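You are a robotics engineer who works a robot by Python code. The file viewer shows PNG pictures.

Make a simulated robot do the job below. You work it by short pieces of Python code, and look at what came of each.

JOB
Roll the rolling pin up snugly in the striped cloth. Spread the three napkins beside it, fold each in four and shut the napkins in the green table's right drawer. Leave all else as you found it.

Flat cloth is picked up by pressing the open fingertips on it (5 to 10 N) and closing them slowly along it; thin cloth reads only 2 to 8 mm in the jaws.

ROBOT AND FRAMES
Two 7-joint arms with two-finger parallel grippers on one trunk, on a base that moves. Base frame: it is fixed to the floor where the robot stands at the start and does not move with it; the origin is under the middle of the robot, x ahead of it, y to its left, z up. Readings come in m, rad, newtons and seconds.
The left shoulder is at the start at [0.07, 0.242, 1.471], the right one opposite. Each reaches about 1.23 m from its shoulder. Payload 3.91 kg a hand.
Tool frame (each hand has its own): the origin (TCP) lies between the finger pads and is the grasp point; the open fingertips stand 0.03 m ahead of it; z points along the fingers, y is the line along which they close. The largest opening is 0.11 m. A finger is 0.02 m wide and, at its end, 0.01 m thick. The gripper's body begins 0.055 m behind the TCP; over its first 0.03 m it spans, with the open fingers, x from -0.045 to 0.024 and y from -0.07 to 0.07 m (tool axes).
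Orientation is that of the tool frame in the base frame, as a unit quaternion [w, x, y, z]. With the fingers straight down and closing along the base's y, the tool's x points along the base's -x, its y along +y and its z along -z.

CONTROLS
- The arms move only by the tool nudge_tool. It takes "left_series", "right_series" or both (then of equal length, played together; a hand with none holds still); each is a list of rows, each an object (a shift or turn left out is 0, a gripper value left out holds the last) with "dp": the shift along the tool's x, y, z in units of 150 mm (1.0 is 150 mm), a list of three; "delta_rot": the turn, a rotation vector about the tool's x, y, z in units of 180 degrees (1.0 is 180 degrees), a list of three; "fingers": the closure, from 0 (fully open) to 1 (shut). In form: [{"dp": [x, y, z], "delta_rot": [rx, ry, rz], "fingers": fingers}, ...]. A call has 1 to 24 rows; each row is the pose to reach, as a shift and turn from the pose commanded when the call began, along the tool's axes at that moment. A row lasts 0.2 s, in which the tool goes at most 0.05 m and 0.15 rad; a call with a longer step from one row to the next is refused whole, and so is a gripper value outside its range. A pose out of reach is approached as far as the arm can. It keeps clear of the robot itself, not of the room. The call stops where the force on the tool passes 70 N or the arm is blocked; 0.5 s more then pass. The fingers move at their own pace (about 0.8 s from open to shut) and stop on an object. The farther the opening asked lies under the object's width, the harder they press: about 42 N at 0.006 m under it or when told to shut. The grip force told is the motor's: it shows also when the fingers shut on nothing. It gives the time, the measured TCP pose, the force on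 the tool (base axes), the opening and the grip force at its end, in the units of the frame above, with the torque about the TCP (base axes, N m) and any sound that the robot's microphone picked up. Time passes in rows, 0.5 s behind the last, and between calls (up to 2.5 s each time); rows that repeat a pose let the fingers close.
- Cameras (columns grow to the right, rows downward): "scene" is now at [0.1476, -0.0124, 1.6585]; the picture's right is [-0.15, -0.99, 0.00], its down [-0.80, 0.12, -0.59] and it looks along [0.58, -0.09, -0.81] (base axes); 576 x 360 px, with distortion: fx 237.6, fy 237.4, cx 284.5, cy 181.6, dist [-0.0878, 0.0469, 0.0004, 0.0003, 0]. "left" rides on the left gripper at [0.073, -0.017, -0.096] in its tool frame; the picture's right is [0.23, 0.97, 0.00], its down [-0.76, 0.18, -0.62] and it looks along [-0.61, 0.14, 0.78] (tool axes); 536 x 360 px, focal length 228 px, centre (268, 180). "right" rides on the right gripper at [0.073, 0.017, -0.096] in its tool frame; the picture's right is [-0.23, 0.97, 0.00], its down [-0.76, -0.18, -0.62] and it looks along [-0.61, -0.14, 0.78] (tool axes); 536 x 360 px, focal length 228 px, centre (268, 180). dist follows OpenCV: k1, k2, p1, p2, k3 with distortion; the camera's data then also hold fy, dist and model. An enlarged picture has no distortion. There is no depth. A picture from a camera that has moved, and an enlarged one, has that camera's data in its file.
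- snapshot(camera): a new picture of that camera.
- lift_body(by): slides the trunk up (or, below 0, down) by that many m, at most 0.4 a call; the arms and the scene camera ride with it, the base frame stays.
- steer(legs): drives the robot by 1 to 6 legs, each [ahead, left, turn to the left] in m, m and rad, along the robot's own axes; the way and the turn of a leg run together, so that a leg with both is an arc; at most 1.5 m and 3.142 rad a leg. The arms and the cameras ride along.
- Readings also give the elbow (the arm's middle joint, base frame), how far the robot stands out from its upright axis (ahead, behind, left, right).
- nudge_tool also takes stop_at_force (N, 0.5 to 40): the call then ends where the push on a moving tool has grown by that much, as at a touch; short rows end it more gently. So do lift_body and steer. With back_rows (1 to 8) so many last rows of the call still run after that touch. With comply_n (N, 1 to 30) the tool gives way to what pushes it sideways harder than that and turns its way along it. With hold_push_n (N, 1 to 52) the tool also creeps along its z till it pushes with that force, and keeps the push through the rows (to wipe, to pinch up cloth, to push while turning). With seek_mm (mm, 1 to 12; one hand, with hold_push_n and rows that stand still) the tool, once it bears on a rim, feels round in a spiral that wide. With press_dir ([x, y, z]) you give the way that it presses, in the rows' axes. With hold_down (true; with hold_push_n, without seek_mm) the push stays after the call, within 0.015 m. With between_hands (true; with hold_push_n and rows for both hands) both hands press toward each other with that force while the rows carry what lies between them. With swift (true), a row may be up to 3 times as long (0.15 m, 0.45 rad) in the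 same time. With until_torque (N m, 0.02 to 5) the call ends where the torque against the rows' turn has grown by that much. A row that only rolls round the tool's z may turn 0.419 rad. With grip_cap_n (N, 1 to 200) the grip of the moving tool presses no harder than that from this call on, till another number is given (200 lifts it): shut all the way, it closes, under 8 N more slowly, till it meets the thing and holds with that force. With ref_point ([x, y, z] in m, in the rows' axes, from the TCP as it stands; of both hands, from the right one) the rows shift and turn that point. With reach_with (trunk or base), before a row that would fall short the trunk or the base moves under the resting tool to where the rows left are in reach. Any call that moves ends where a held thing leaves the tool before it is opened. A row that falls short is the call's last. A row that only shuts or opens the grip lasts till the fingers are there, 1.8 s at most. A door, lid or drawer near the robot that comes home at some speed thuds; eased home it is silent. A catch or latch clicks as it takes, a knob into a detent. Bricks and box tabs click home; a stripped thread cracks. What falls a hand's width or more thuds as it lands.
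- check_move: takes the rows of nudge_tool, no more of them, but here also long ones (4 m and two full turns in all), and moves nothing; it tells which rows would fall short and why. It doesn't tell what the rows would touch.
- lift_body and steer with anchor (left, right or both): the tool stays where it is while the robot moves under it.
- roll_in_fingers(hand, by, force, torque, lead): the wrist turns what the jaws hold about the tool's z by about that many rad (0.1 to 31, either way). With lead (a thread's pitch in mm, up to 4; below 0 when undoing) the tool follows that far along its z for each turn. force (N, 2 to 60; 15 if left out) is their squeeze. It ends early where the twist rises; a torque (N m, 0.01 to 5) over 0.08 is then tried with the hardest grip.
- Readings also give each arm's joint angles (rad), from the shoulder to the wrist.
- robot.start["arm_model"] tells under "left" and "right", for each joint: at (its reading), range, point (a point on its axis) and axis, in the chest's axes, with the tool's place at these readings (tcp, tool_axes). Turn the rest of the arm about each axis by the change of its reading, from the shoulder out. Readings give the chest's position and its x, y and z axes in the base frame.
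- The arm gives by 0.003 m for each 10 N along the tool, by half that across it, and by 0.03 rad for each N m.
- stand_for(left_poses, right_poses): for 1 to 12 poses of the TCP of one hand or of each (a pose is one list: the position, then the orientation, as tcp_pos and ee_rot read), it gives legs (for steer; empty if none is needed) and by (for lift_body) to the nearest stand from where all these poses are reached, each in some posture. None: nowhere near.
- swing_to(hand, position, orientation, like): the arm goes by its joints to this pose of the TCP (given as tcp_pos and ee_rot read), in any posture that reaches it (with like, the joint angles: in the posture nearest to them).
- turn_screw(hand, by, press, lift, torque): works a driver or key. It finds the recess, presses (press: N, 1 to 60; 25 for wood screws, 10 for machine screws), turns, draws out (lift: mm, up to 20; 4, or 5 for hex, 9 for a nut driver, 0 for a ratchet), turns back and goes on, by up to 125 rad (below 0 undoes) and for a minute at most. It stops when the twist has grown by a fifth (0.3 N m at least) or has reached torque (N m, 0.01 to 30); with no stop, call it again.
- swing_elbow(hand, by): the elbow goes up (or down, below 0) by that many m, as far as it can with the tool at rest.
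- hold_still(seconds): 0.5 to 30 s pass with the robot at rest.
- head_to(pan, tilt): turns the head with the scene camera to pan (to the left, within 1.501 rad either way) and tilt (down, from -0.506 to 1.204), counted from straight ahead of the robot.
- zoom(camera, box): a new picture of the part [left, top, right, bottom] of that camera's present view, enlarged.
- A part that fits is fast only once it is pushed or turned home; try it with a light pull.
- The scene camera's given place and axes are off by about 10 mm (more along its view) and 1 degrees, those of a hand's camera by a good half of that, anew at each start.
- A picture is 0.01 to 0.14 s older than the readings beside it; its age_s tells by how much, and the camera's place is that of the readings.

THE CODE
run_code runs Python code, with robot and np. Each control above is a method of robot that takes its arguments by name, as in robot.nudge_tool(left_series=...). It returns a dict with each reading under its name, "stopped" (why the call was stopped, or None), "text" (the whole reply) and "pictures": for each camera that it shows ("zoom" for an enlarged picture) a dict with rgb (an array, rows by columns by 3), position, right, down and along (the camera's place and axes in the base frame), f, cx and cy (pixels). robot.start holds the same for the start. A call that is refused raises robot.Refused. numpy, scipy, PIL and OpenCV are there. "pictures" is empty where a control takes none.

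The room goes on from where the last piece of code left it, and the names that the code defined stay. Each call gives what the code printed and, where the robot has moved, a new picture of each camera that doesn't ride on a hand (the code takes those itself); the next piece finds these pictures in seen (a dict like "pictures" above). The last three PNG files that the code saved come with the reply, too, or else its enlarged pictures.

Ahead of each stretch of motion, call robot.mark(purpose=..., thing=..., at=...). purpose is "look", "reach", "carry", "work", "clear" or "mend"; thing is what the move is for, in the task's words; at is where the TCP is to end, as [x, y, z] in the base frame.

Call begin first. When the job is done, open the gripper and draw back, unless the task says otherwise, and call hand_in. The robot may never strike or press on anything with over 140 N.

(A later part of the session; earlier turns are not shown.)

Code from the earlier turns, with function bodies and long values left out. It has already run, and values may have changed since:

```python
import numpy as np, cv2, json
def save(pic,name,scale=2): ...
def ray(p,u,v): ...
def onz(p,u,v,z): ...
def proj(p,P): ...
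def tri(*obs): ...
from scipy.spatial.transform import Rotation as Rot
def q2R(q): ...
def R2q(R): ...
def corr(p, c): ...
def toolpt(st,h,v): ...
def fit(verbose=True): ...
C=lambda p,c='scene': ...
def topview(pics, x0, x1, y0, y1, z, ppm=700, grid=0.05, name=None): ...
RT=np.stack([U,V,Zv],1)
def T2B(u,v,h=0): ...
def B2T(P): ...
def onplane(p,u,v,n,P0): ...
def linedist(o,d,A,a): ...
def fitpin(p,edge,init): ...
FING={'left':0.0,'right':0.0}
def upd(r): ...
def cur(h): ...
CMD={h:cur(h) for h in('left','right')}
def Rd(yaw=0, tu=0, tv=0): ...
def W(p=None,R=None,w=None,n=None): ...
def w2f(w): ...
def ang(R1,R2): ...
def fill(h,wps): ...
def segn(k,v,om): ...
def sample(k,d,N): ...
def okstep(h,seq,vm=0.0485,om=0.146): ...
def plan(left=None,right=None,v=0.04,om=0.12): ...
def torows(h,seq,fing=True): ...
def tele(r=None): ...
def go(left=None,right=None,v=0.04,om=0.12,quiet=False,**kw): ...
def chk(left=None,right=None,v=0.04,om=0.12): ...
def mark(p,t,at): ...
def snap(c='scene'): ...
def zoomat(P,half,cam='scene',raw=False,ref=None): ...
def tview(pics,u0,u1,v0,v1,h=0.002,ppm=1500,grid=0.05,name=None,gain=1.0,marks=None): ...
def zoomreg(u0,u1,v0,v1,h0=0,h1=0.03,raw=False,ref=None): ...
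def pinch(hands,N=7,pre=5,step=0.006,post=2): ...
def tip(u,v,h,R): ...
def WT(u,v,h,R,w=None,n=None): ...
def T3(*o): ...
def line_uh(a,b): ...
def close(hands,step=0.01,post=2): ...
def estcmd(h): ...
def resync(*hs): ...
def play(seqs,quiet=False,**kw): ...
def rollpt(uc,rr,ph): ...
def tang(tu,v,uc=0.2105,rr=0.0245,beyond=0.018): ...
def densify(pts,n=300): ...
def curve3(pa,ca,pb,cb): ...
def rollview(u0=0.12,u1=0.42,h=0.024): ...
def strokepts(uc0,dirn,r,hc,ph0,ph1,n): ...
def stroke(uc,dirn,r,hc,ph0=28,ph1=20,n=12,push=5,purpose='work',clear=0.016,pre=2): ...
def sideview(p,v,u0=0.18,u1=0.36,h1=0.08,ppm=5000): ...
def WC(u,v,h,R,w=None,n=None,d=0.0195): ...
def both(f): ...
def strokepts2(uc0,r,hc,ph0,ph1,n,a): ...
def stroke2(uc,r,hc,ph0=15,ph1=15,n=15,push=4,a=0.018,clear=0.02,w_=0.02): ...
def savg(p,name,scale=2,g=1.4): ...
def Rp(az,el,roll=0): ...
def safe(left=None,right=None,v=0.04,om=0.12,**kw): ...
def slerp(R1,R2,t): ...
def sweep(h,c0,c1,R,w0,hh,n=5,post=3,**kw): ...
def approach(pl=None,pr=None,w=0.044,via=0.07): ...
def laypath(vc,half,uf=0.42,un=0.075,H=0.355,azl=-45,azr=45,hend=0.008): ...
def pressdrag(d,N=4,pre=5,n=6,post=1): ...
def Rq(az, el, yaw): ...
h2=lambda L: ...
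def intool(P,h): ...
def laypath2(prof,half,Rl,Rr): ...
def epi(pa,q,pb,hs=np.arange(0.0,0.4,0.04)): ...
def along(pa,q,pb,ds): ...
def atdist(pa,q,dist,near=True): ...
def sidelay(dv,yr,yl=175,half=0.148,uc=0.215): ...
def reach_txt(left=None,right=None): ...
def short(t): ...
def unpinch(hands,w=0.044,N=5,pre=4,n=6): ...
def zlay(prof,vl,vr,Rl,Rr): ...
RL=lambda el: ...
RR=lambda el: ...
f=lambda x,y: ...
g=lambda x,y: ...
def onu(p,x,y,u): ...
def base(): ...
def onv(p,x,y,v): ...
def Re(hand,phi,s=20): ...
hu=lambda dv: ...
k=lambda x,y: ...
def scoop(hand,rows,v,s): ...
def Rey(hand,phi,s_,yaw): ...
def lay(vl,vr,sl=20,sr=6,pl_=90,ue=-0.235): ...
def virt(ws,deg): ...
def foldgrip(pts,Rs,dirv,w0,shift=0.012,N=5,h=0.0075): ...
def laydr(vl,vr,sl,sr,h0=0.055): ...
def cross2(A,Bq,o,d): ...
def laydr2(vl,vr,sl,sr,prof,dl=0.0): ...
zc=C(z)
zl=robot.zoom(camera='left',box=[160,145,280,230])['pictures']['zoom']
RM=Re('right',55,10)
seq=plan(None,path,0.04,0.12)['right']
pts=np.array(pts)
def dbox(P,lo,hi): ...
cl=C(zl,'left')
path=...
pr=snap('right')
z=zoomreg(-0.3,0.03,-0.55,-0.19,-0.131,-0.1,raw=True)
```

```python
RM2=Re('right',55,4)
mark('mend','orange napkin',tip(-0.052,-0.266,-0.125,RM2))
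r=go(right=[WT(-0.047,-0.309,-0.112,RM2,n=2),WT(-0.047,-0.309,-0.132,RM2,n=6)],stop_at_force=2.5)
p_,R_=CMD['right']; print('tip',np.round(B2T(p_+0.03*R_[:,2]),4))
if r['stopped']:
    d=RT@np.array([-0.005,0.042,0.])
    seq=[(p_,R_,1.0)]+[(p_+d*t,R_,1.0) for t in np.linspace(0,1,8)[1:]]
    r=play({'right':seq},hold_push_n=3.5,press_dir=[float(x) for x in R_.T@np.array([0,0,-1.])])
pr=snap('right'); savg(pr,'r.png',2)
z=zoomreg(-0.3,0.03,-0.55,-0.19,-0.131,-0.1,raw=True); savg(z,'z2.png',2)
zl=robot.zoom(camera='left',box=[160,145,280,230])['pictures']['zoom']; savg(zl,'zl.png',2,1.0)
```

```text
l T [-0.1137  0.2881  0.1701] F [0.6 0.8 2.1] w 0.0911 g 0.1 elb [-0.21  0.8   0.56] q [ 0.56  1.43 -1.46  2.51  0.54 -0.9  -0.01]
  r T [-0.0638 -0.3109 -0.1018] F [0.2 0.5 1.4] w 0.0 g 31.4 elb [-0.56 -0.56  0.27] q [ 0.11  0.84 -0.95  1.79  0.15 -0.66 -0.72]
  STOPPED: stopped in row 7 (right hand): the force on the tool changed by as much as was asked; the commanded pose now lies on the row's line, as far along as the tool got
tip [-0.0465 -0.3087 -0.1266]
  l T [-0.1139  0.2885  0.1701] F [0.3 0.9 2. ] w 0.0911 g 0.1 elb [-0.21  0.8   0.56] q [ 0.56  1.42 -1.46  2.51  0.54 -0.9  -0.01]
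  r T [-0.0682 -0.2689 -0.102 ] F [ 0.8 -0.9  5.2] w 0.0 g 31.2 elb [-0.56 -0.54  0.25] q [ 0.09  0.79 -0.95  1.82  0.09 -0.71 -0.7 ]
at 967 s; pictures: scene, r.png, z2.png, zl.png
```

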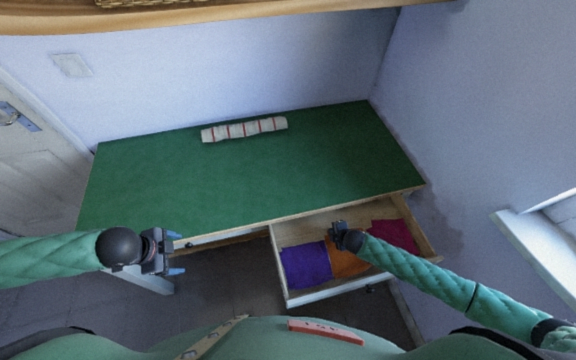

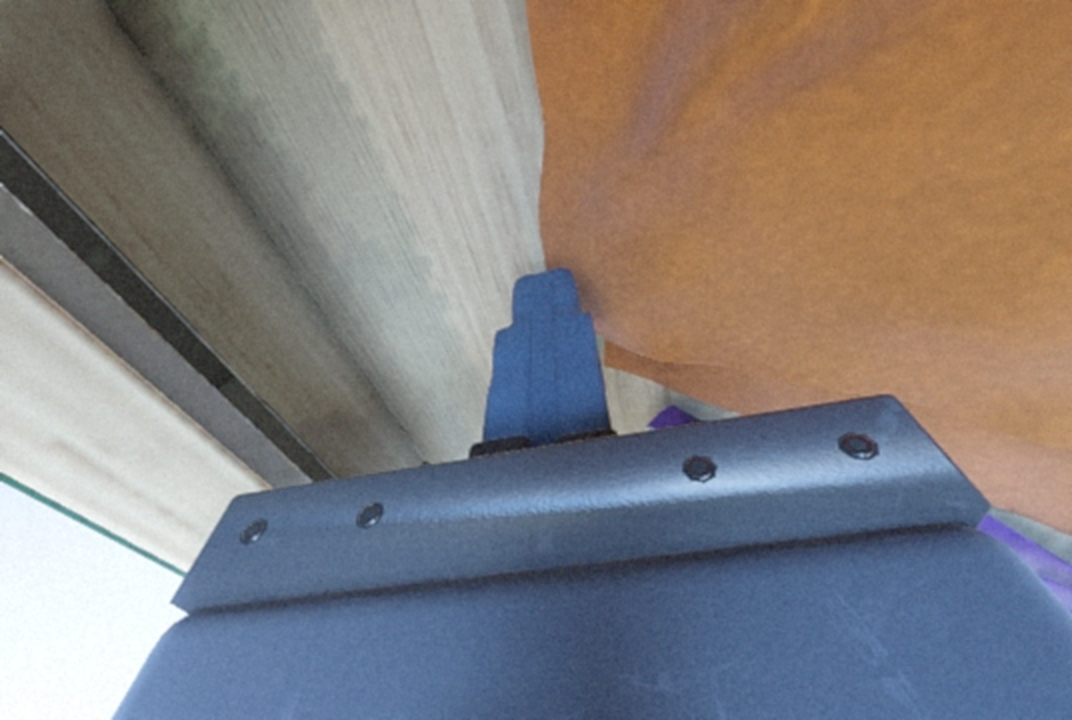

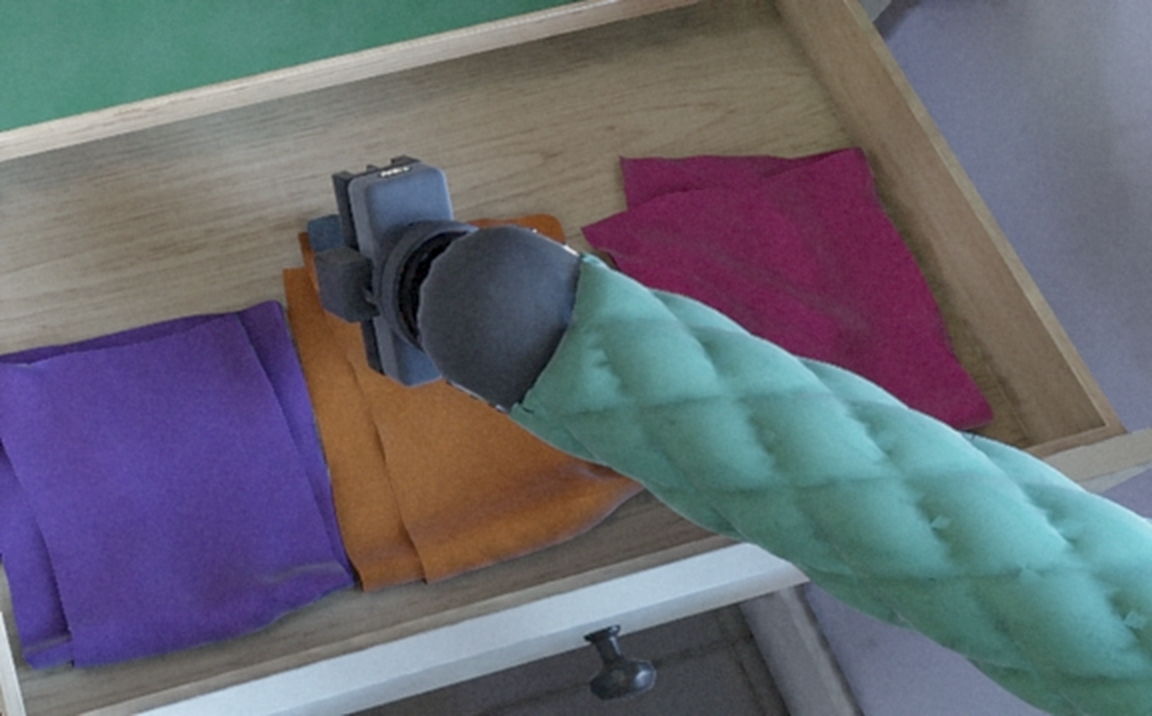

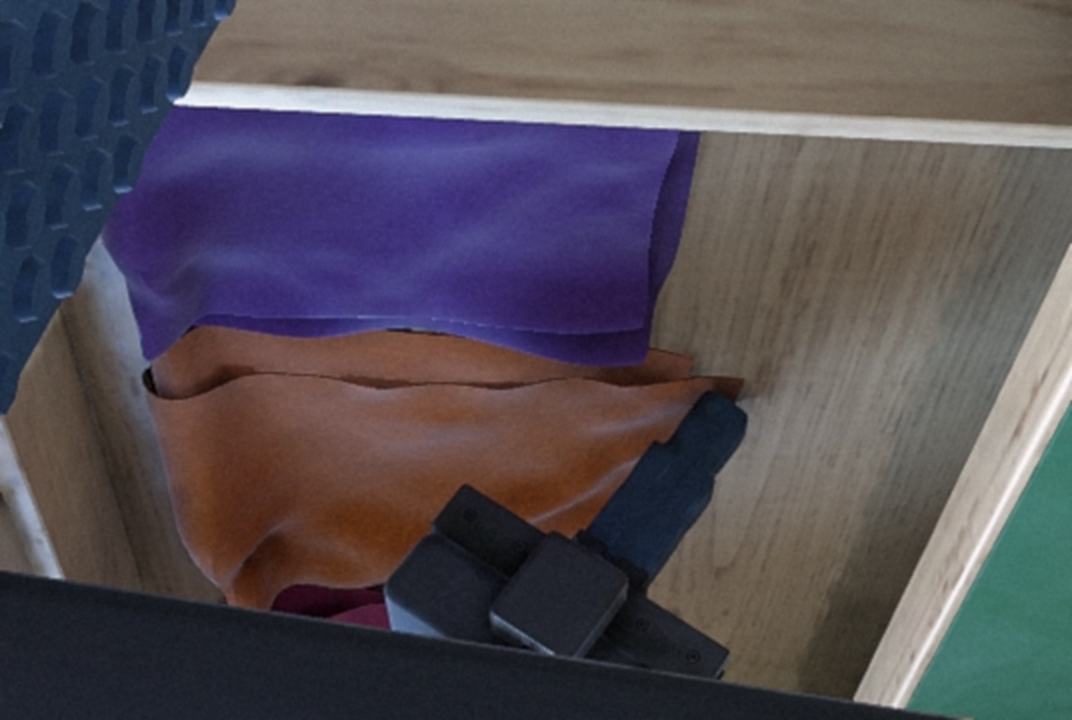

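```python
mark('mend','magenta napkin',tip(-0.089,-0.436,-0.10,RM2))
r=safe(right=[WT(-0.052,-0.268,-0.10,RM2,n=2),WT(-0.065,-0.34,-0.085,RM2),WT(-0.089,-0.436,-0.10,RM2)])
pr=snap('right'); savg(pr,'r.png',2)
z=zoomreg(-0.3,0.03,-0.55,-0.19,-0.131,-0.1,raw=True); savg(z,'z2.png',2)
_=tview([C(pr,'right')],-0.25,0.0,-0.56,-0.28,h=-0.128,ppm=2800,name='tv.png',gain=1.4)
```

```text
l T [-0.1141  0.2874  0.1704] F [0.6 0.7 1.9] w 0.0911 g 0.0 elb [-0.21  0.8   0.56] q [ 0.56  1.43 -1.46  2.51  0.54 -0.9  -0.01]
  r T [-0.1077 -0.4375 -0.0747] F [ 0.4  0.4 -0.2] w 0.0 g 31.0 elb [-0.59 -0.63  0.36] q [ 0.09  1.06 -0.94  1.81  0.28 -0.5  -0.73]
at 970 s; pictures: scene, r.png, z2.png, tv.png
```

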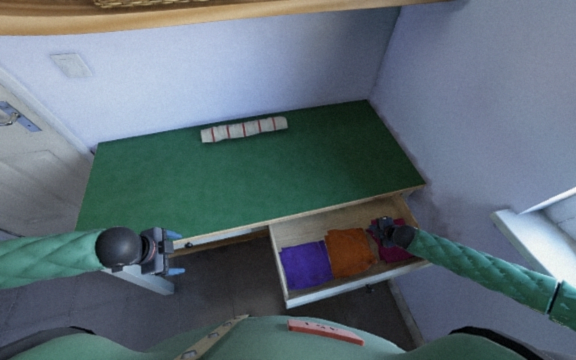

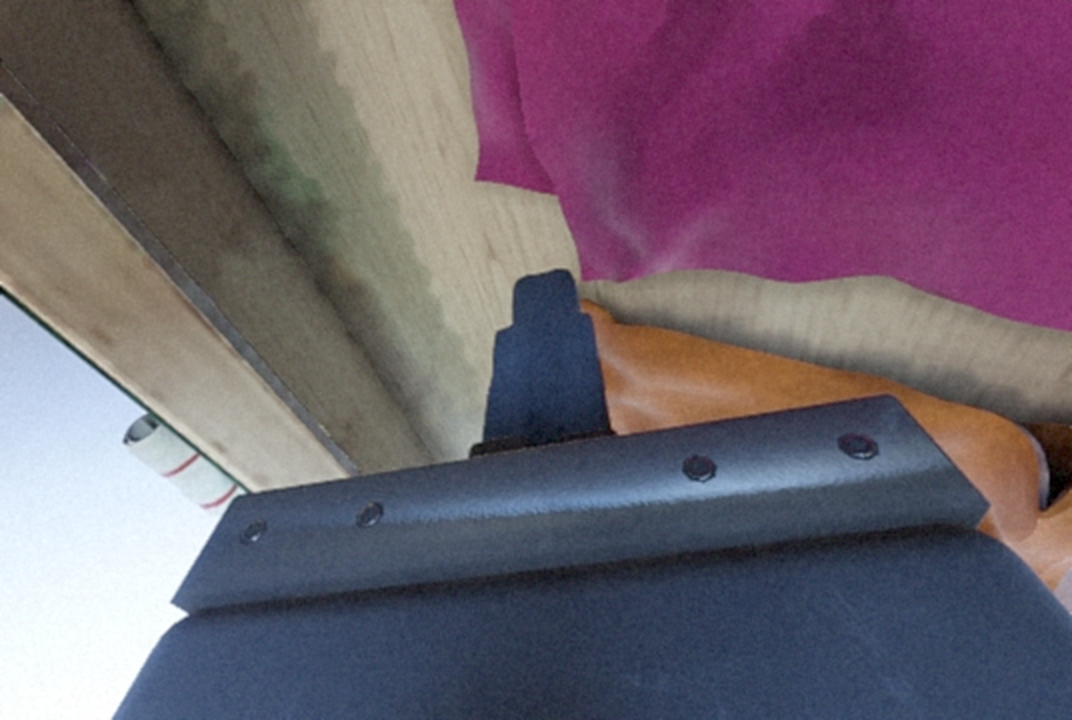

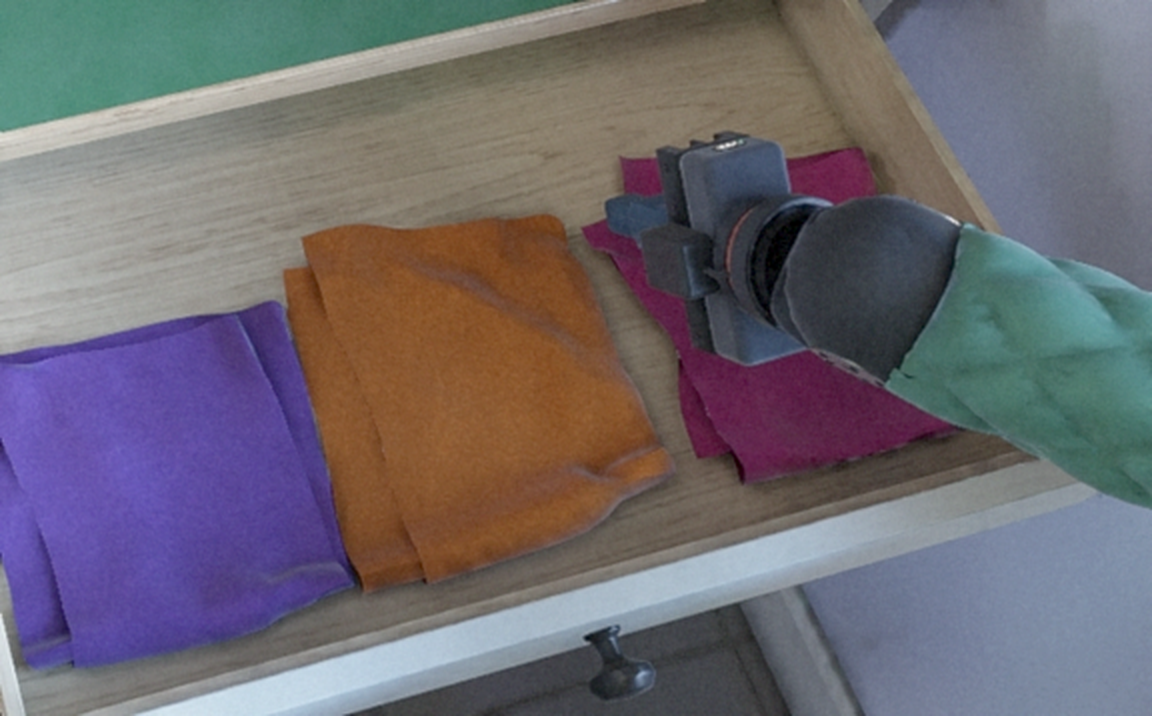

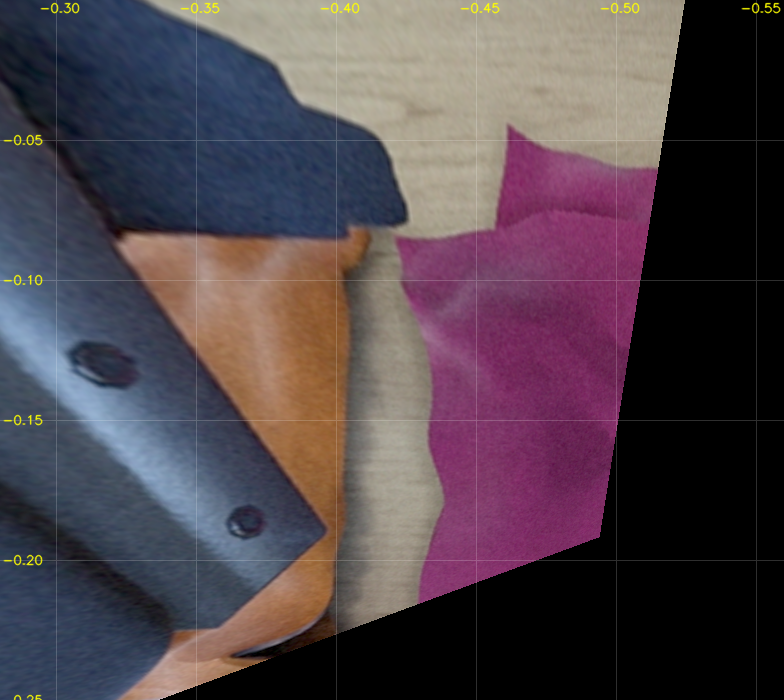

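```python
mark('mend','magenta napkin',tip(-0.058,-0.445,-0.126,RM2))
r=go(right=[WT(-0.086,-0.434,-0.116,RM2,n=2),WT(-0.086,-0.434,-0.133,RM2,n=5)],stop_at_force=2.5)
p_,R_=CMD['right']; print('tip',np.round(B2T(p_+0.03*R_[:,2]),4))
if r['stopped']:
    d=RT@np.array([0.028,-0.011,0.])
    seq=[(p_,R_,1.0)]+[(p_+d*t,R_,1.0) for t in np.linspace(0,1,7)[1:]]
    r=play({'right':seq},hold_push_n=3.5,press_dir=[float(x) for x in R_.T@np.array([0,0,-1.])])
pr=snap('right'); savg(pr,'r.png',2)
z=zoomreg(-0.3,0.03,-0.64,-0.25,-0.131,-0.1,raw=True); savg(z,'z2.png',2)
_=tview([C(pr,'right')],-0.25,0.0,-0.56,-0.28,h=-0.128,ppm=2800,name='tv.png',gain=1.4)
```

```text
l T [-0.1138  0.2874  0.1703] F [0.5 0.6 1.9] w 0.0911 g 0.1 elb [-0.21  0.8   0.56] q [ 0.56  1.43 -1.46  2.51  0.54 -0.9  -0.01]
  r T [-0.1026 -0.4356 -0.1012] F [-0.   0.5  2.5] w 0.0 g 31.0 elb [-0.59 -0.61  0.35] q [ 0.09  1.02 -0.95  1.74  0.26 -0.48 -0.74]
  STOPPED: stopped in row 6 (right hand): the force on the tool changed by as much as was asked; the commanded pose now lies on the row's line, as far along as the tool got
tip [-0.0853 -0.4337 -0.1264]
  l T [-0.1139  0.2876  0.1704] F [0.5 0.6 1.9] w 0.0911 g 0.1 elb [-0.21  0.8   0.56] q [ 0.56  1.43 -1.46  2.51  0.54 -0.9  -0.01]
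  r T [-0.0752 -0.4475 -0.1013] F [-0.4  0.6  3.9] w 0.0 g 30.7 elb [-0.57 -0.62  0.34] q [ 0.17  1.   -0.98  1.7   0.33 -0.47 -0.78]
at 973 s; pictures: scene, r.png, z2.png, tv.png
```

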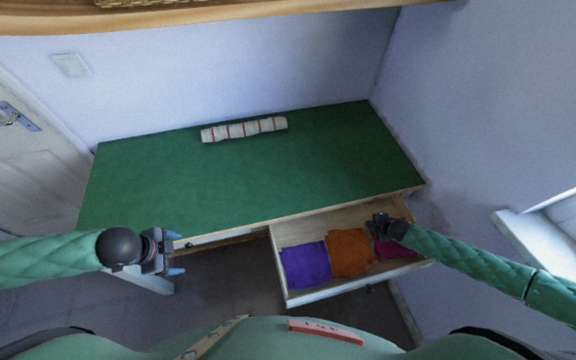

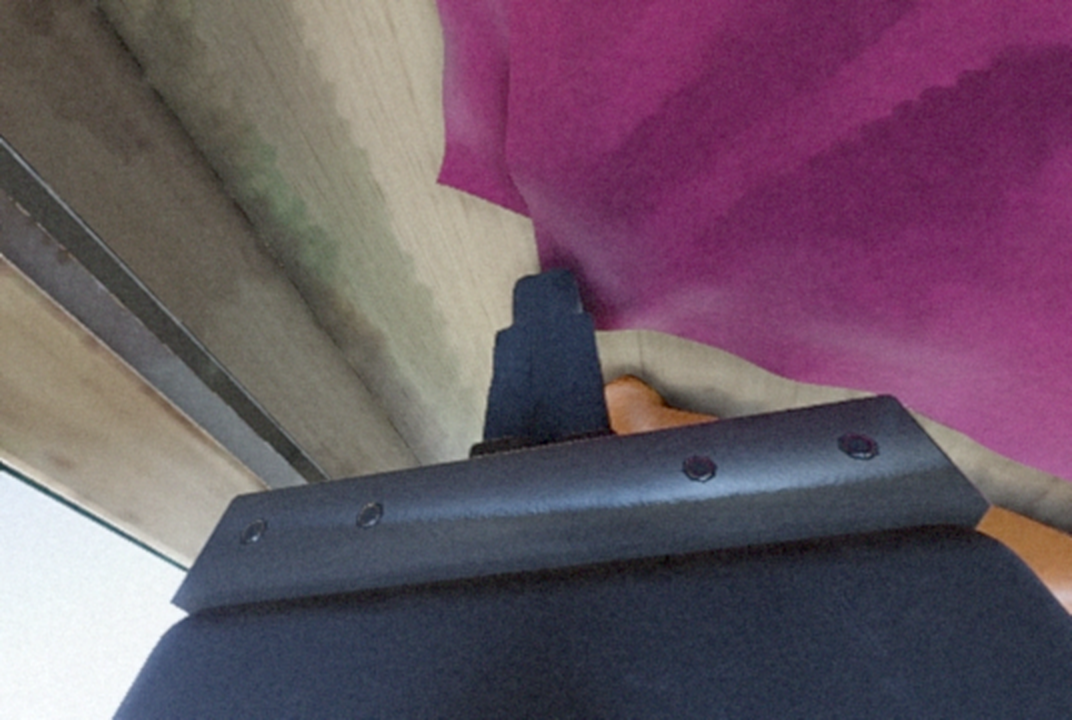

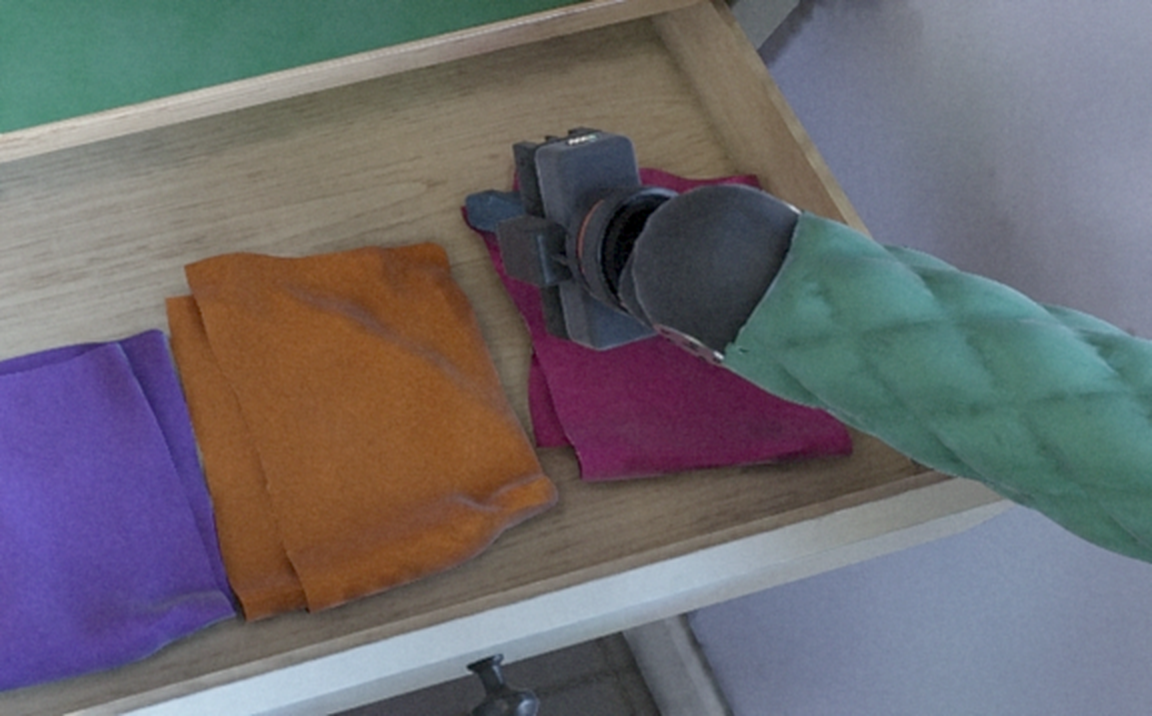

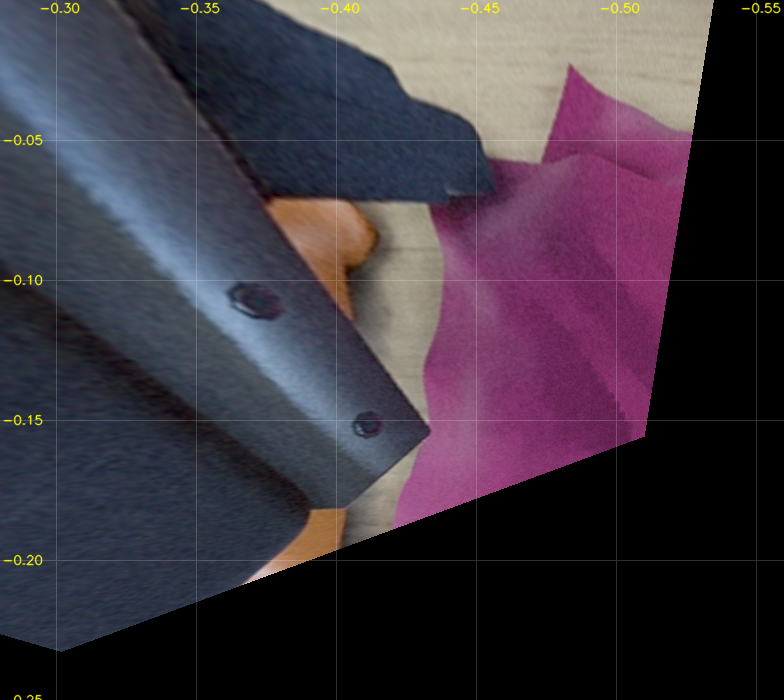

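```python
def Rlean(azd,lean):
    a,l=np.radians([azd,lean]);z=np.array([np.cos(a)*np.sin(l),np.sin(a)*np.sin(l),-np.cos(l)]);y=np.array([-np.sin(a),np.cos(a),0.])
    return RT@np.stack([np.cross(y,z),y,z],1)
RN=Rlean(27,35)
path=[WT(-0.060,-0.446,-0.105,RM2,n=2),WT(-0.062,-0.462,-0.10,RN,w=0.046)]
seq=plan(None,path,0.04,0.12)['right']
for p_,R_,f_ in seq:
    P=np.array([B2T(p_+R_@q) for q in pts]); cam=B2T(p_+R_@np.array([0.073,0.017,-0.096]))
    print(np.round(B2T(p_+0.03*R_[:,2]),3),round(f_,2),'table',round(dbox(P,[-0.003,-0.8,-0.045],[0.5,0.5,0]),3),'low',round(P[:,2].min(),3),'vmin',round(P[:,1].min(),3),'cam',np.round(cam,3))
chk(right=path)
```

```text
[-0.059 -0.446 -0.117] 1.0 table 0.046 low -0.124 vmin -0.479 cam [-0.142 -0.527 -0.027]
[-0.06  -0.446 -0.107] 1.0 table 0.047 low -0.114 vmin -0.479 cam [-0.143 -0.527 -0.018]
[-0.06  -0.446 -0.104] 0.97 table 0.048 low -0.112 vmin -0.486 cam [-0.146 -0.527 -0.018]
[-0.061 -0.447 -0.104] 0.93 table 0.044 low -0.112 vmin -0.497 cam [-0.152 -0.527 -0.022]
[-0.061 -0.448 -0.103] 0.88 table 0.04 low -0.111 vmin -0.509 cam [-0.159 -0.525 -0.025]
[-0.062 -0.449 -0.102] 0.83 table 0.037 low -0.111 vmin -0.521 cam [-0.165 -0.523 -0.029]
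[-0.062 -0.451 -0.102] 0.78 table 0.035 low -0.11 vmin -0.532 cam [-0.171 -0.521 -0.032]
[-0.063 -0.453 -0.101] 0.74 table 0.034 low -0.109 vmin -0.542 cam [-0.176 -0.518 -0.034]
[-0.063 -0.455 -0.101] 0.69 table 0.033 low -0.108 vmin -0.551 cam [-0.18  -0.515 -0.036]
[-0.063 -0.457 -0.1  ] 0.65 table 0.034 low -0.107 vmin -0.559 cam [-0.183 -0.512 -0.038]
[-0.062 -0.46  -0.1  ] 0.61 table 0.036 low -0.107 vmin -0.565 cam [-0.186 -0.509 -0.038]
[-0.062 -0.462 -0.1  ] 0.58 table 0.038 low -0.106 vmin -0.57 cam [-0.187 -0.507 -0.039]
12 rows; every row is in reach
at 973 s; pictures: scene
```

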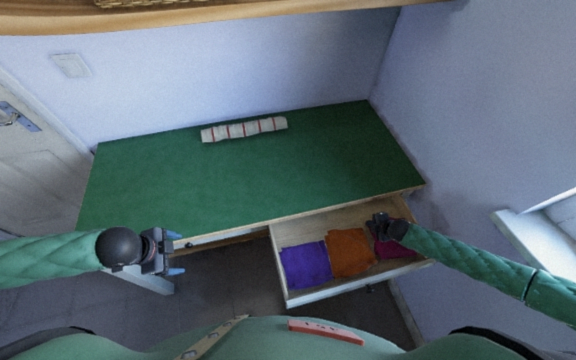

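```python
path=[WT(-0.059,-0.446,-0.105,RM2,n=2),WT(-0.054,-0.463,-0.102,RN,w=0.046)]
mark('mend','magenta napkin',tip(-0.054,-0.463,-0.102,RN))
r=go(right=path,om=0.14,v=0.04)
pr=snap('right'); savg(pr,'r.png',2)
z=zoomreg(-0.3,0.03,-0.64,-0.25,-0.131,-0.1,raw=True); savg(z,'z2.png',2)
_=tview([C(pr,'right')],-0.2,0.03,-0.63,-0.35,h=-0.128,ppm=2800,name='tv.png',gain=1.4)
```

```text
l T [-0.1142  0.2873  0.1705] F [0.5 0.7 2. ] w 0.0911 g 0.1 elb [-0.21  0.8   0.56] q [ 0.56  1.43 -1.46  2.51  0.53 -0.9  -0.01]
  r T [-0.0695 -0.4702 -0.0773] F [ 0.6  0.3 -0.1] w 0.0461 g 0.0 elb [-0.58 -0.62  0.36] q [ 0.13  1.03 -0.86  1.66  1.07 -0.43 -0.3 ]
at 976 s; pictures: scene, r.png, z2.png, tv.png
```

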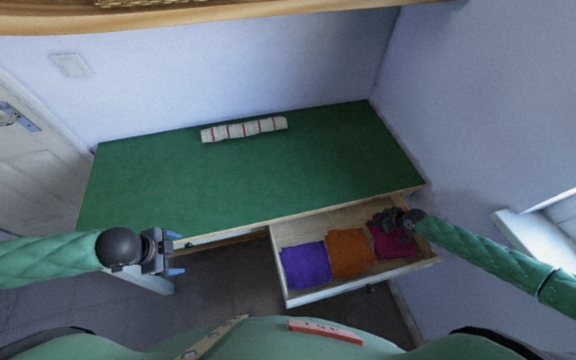

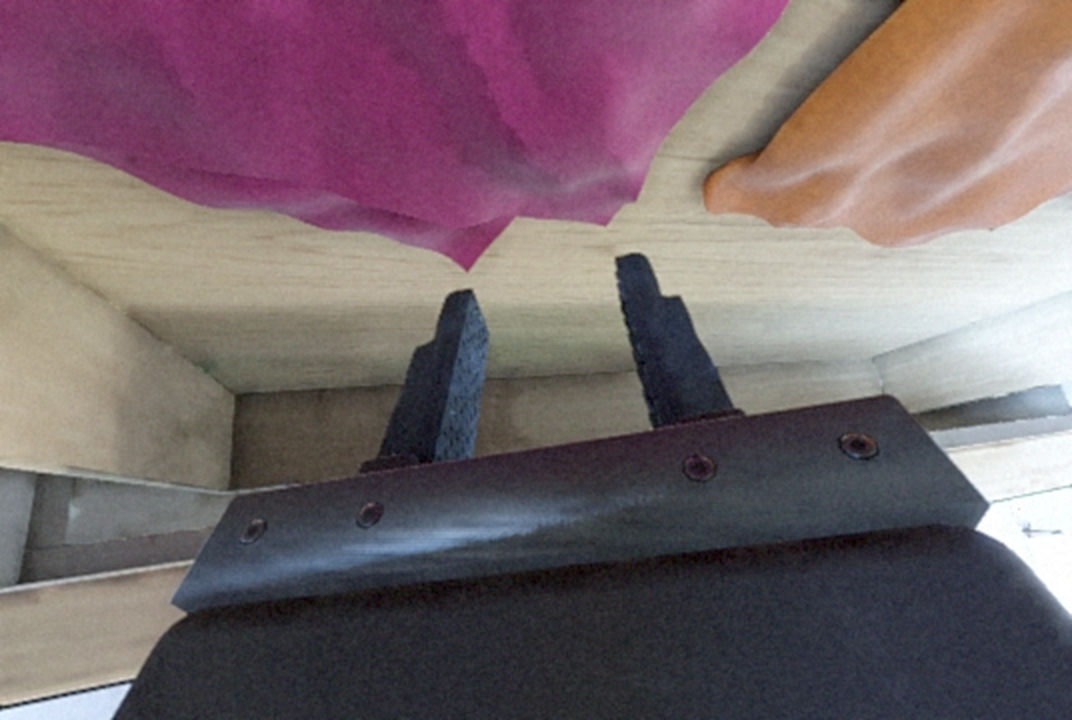

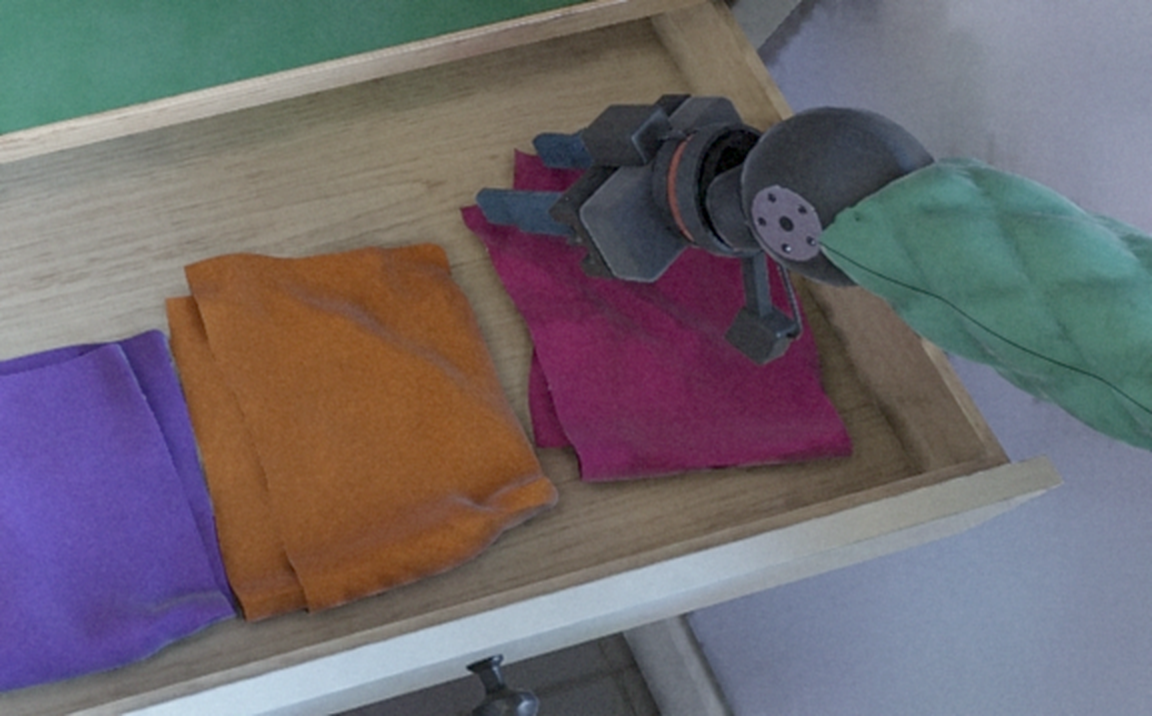

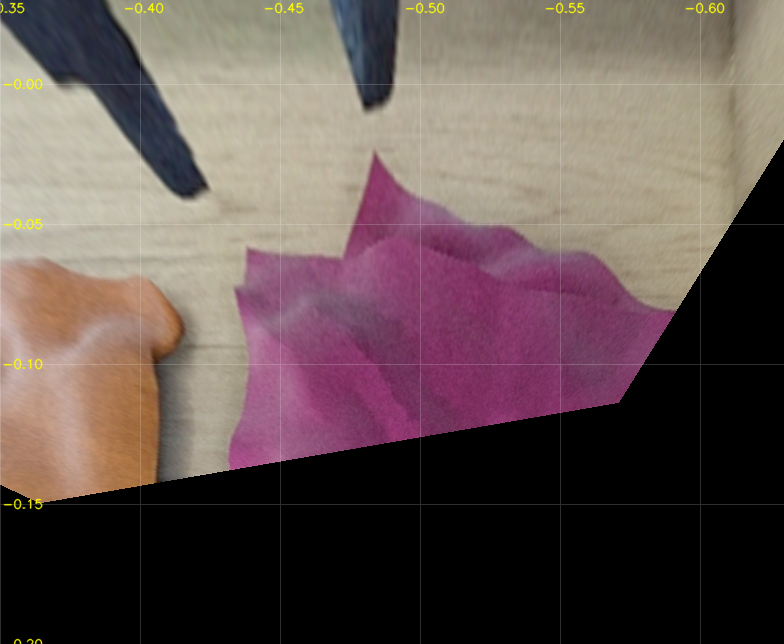

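```python
mark('mend','magenta napkin',tip(-0.05,-0.458,-0.126,RN))
r=go(right=[WT(-0.048,-0.465,-0.117,RN,n=2),WT(-0.048,-0.465,-0.133,RN,n=5)],stop_at_force=3)
p_,R_=CMD['right']; print('tip',np.round(B2T(p_+0.03*R_[:,2]),4))
if r['stopped']:
    d=RT@np.array([-0.003,0.008,0.]);f0=FING['right'];f1=1-0.017/0.11
    seq=[(p_,R_,f0)]*2+[(p_+d*t,R_,f0+(f1-f0)*t) for t in np.linspace(0,1,7)[1:]]+[(p_+d,R_,f1)]
    r=play({'right':seq},hold_push_n=5,press_dir=[float(x) for x in R_.T@np.array([0,0,-1.])])
pr=snap('right'); savg(pr,'r.png',2)
z=zoomreg(-0.3,0.03,-0.64,-0.25,-0.131,-0.1,raw=True); savg(z,'z2.png',2)
_=tview([C(pr,'right')],-0.2,0.03,-0.63,-0.35,h=-0.128,ppm=2800,name='tv.png',gain=1.4)
```

```text
l T [-0.1139  0.2874  0.1704] F [0.4 0.6 1.9] w 0.0911 g 0.3 elb [-0.21  0.8   0.56] q [ 0.56  1.43 -1.46  2.51  0.54 -0.9  -0.01]
  r T [-0.0631 -0.4722 -0.1013] F [0.2 0.5 1.8] w 0.0461 g 0.3 elb [-0.57 -0.61  0.34] q [ 0.16  1.   -0.88  1.6   1.11 -0.42 -0.37]
  STOPPED: stopped in row 6 (right hand): the force on the tool changed by as much as was asked; the commanded pose now lies on the row's line, as far along as the tool got
tip [-0.0477 -0.4644 -0.1263]
  l T [-0.1141  0.2875  0.1704] F [0.4 0.6 1.8] w 0.0911 g 0.2 elb [-0.21  0.8   0.56] q [ 0.56  1.43 -1.46  2.51  0.54 -0.9  -0.01]
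  r T [-0.0665 -0.4645 -0.1014] F [ 0.8 -0.9  4.3] w 0.0158 g 0.0 elb [-0.57 -0.61  0.34] q [ 0.14  1.   -0.88  1.61  1.08 -0.42 -0.34]
at 980 s; pictures: scene, r.png, z2.png, tv.png
```

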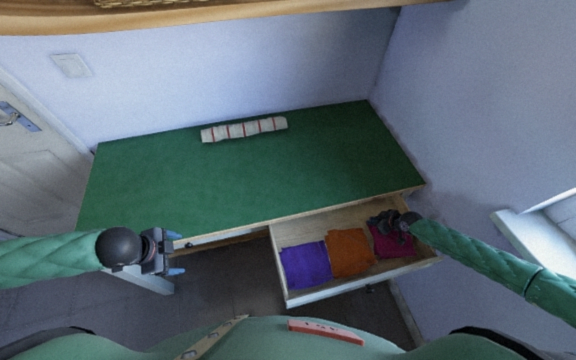

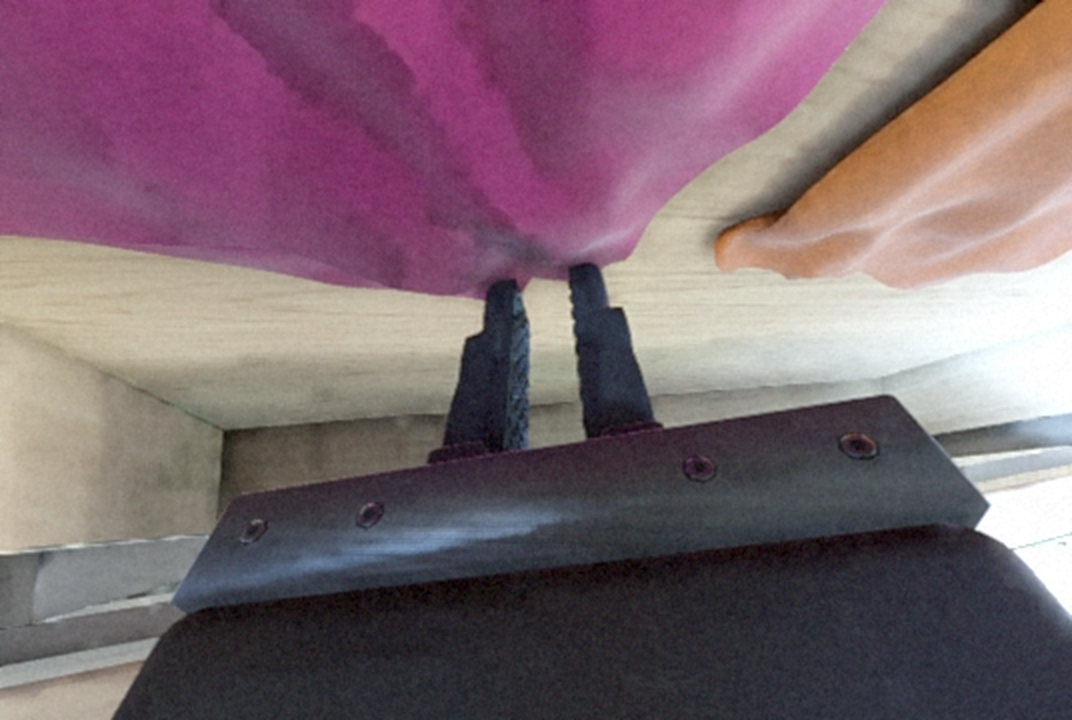

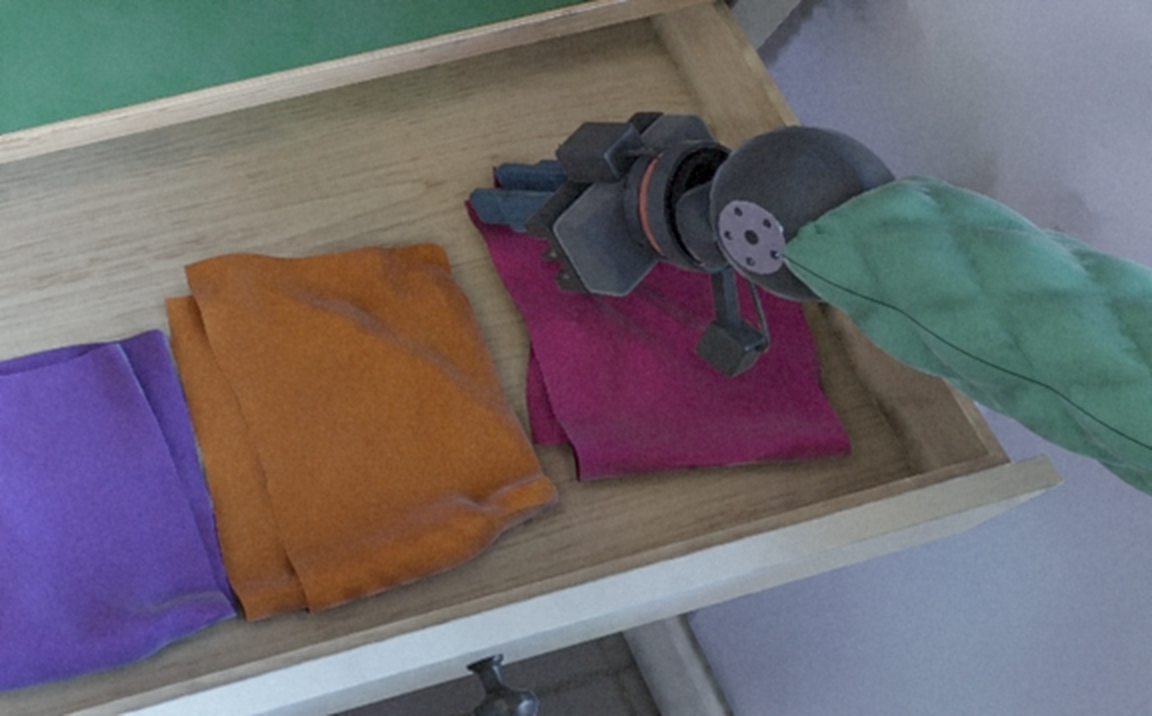

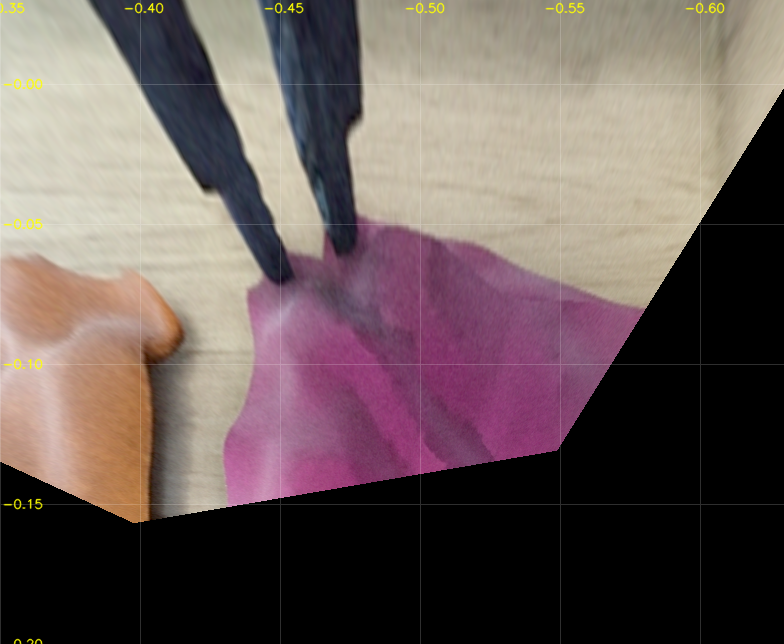

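```python
RK=Re('right',6,6)
Ra=Re('right',38,10)
def slerpR(A,B,t): return A@Rot.from_rotvec(t*Rot.from_matrix(A.T@B).as_rotvec()).as_matrix()
p_,R_=CMD['right'];t0=B2T(p_+0.03*R_[:,2])
path=[WT(t0[0],t0[1],-0.10,RN,w=0.018,n=2),WT(-0.10,-0.43,-0.02,slerpR(RN,Ra,0.3),w=0.018),WT(-0.20,-0.38,0.025,slerpR(RN,Ra,0.65),w=0.0),WT(-0.31,-0.335,0.03,Ra),WT(-0.372,-0.324,-0.025,Re('right',20,7)),WT(-0.355,-0.322,-0.095,RK)]
seq=plan(None,path,0.04,0.13)['right']
camp=np.array([[0.073+a,0.017+b,-0.096+c] for a in(-0.02,0.02) for b in(-0.02,0.02) for c in(-0.02,0.02)])
md=[]
for p_,R_,f_ in seq:
    P=np.array([B2T(p_+R_@q) for q in np.vstack([pts,camp])])
    md.append([dbox(P,[-0.302,-0.66,-0.16],[-0.278,0,-0.03]),dbox(P,[-0.003,-0.8,-0.045],[0.5,0.5,0]),dbox(P,[-0.335,-0.34,-0.115],[-0.3,-0.302,-0.077])])
md=np.array(md);print(len(seq),md.min(0))
assert md[:,0].min()>0.025 and md[:,1].min()>0.02 and md[:,2].min()>0.012
mark('reach','right drawer',tip(-0.355,-0.322,-0.095,RK))
r=safe(right=path,om=0.13)
z=zoomreg(-0.32,0.05,-0.64,0.0,-0.131,-0.08,raw=True); savg(z,'z1.png',2)
z1=zoomreg(-0.30,0.0,-0.64,-0.0,-0.131,-0.1)
_=tview([z1],-0.31,0.0,-0.64,0.0,h=-0.127,ppm=1800,name='tv.png',gain=1.5)
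zl=robot.zoom(camera='left',box=[160,145,280,230])['pictures']['zoom']; savg(zl,'zl.png',2,1.0)
```

```text
18 [0.0484 0.0269 0.0177]
  l T [-0.114   0.2886  0.1701] F [0.1 0.8 1.9] w 0.0911 g 0.2 elb [-0.21  0.79  0.55] q [ 0.57  1.42 -1.46  2.5   0.55 -0.91 -0.02]
  r T [-0.3849 -0.3264 -0.0929] F [ 0.6  0.4 -0.1] w 0.0 g 32.2 elb [-0.89 -0.14  0.25] q [-0.8   0.1   0.25  1.68 -0.69  0.8  -0.82]
at 985 s; pictures: scene, z1.png, tv.png, zl.png
```

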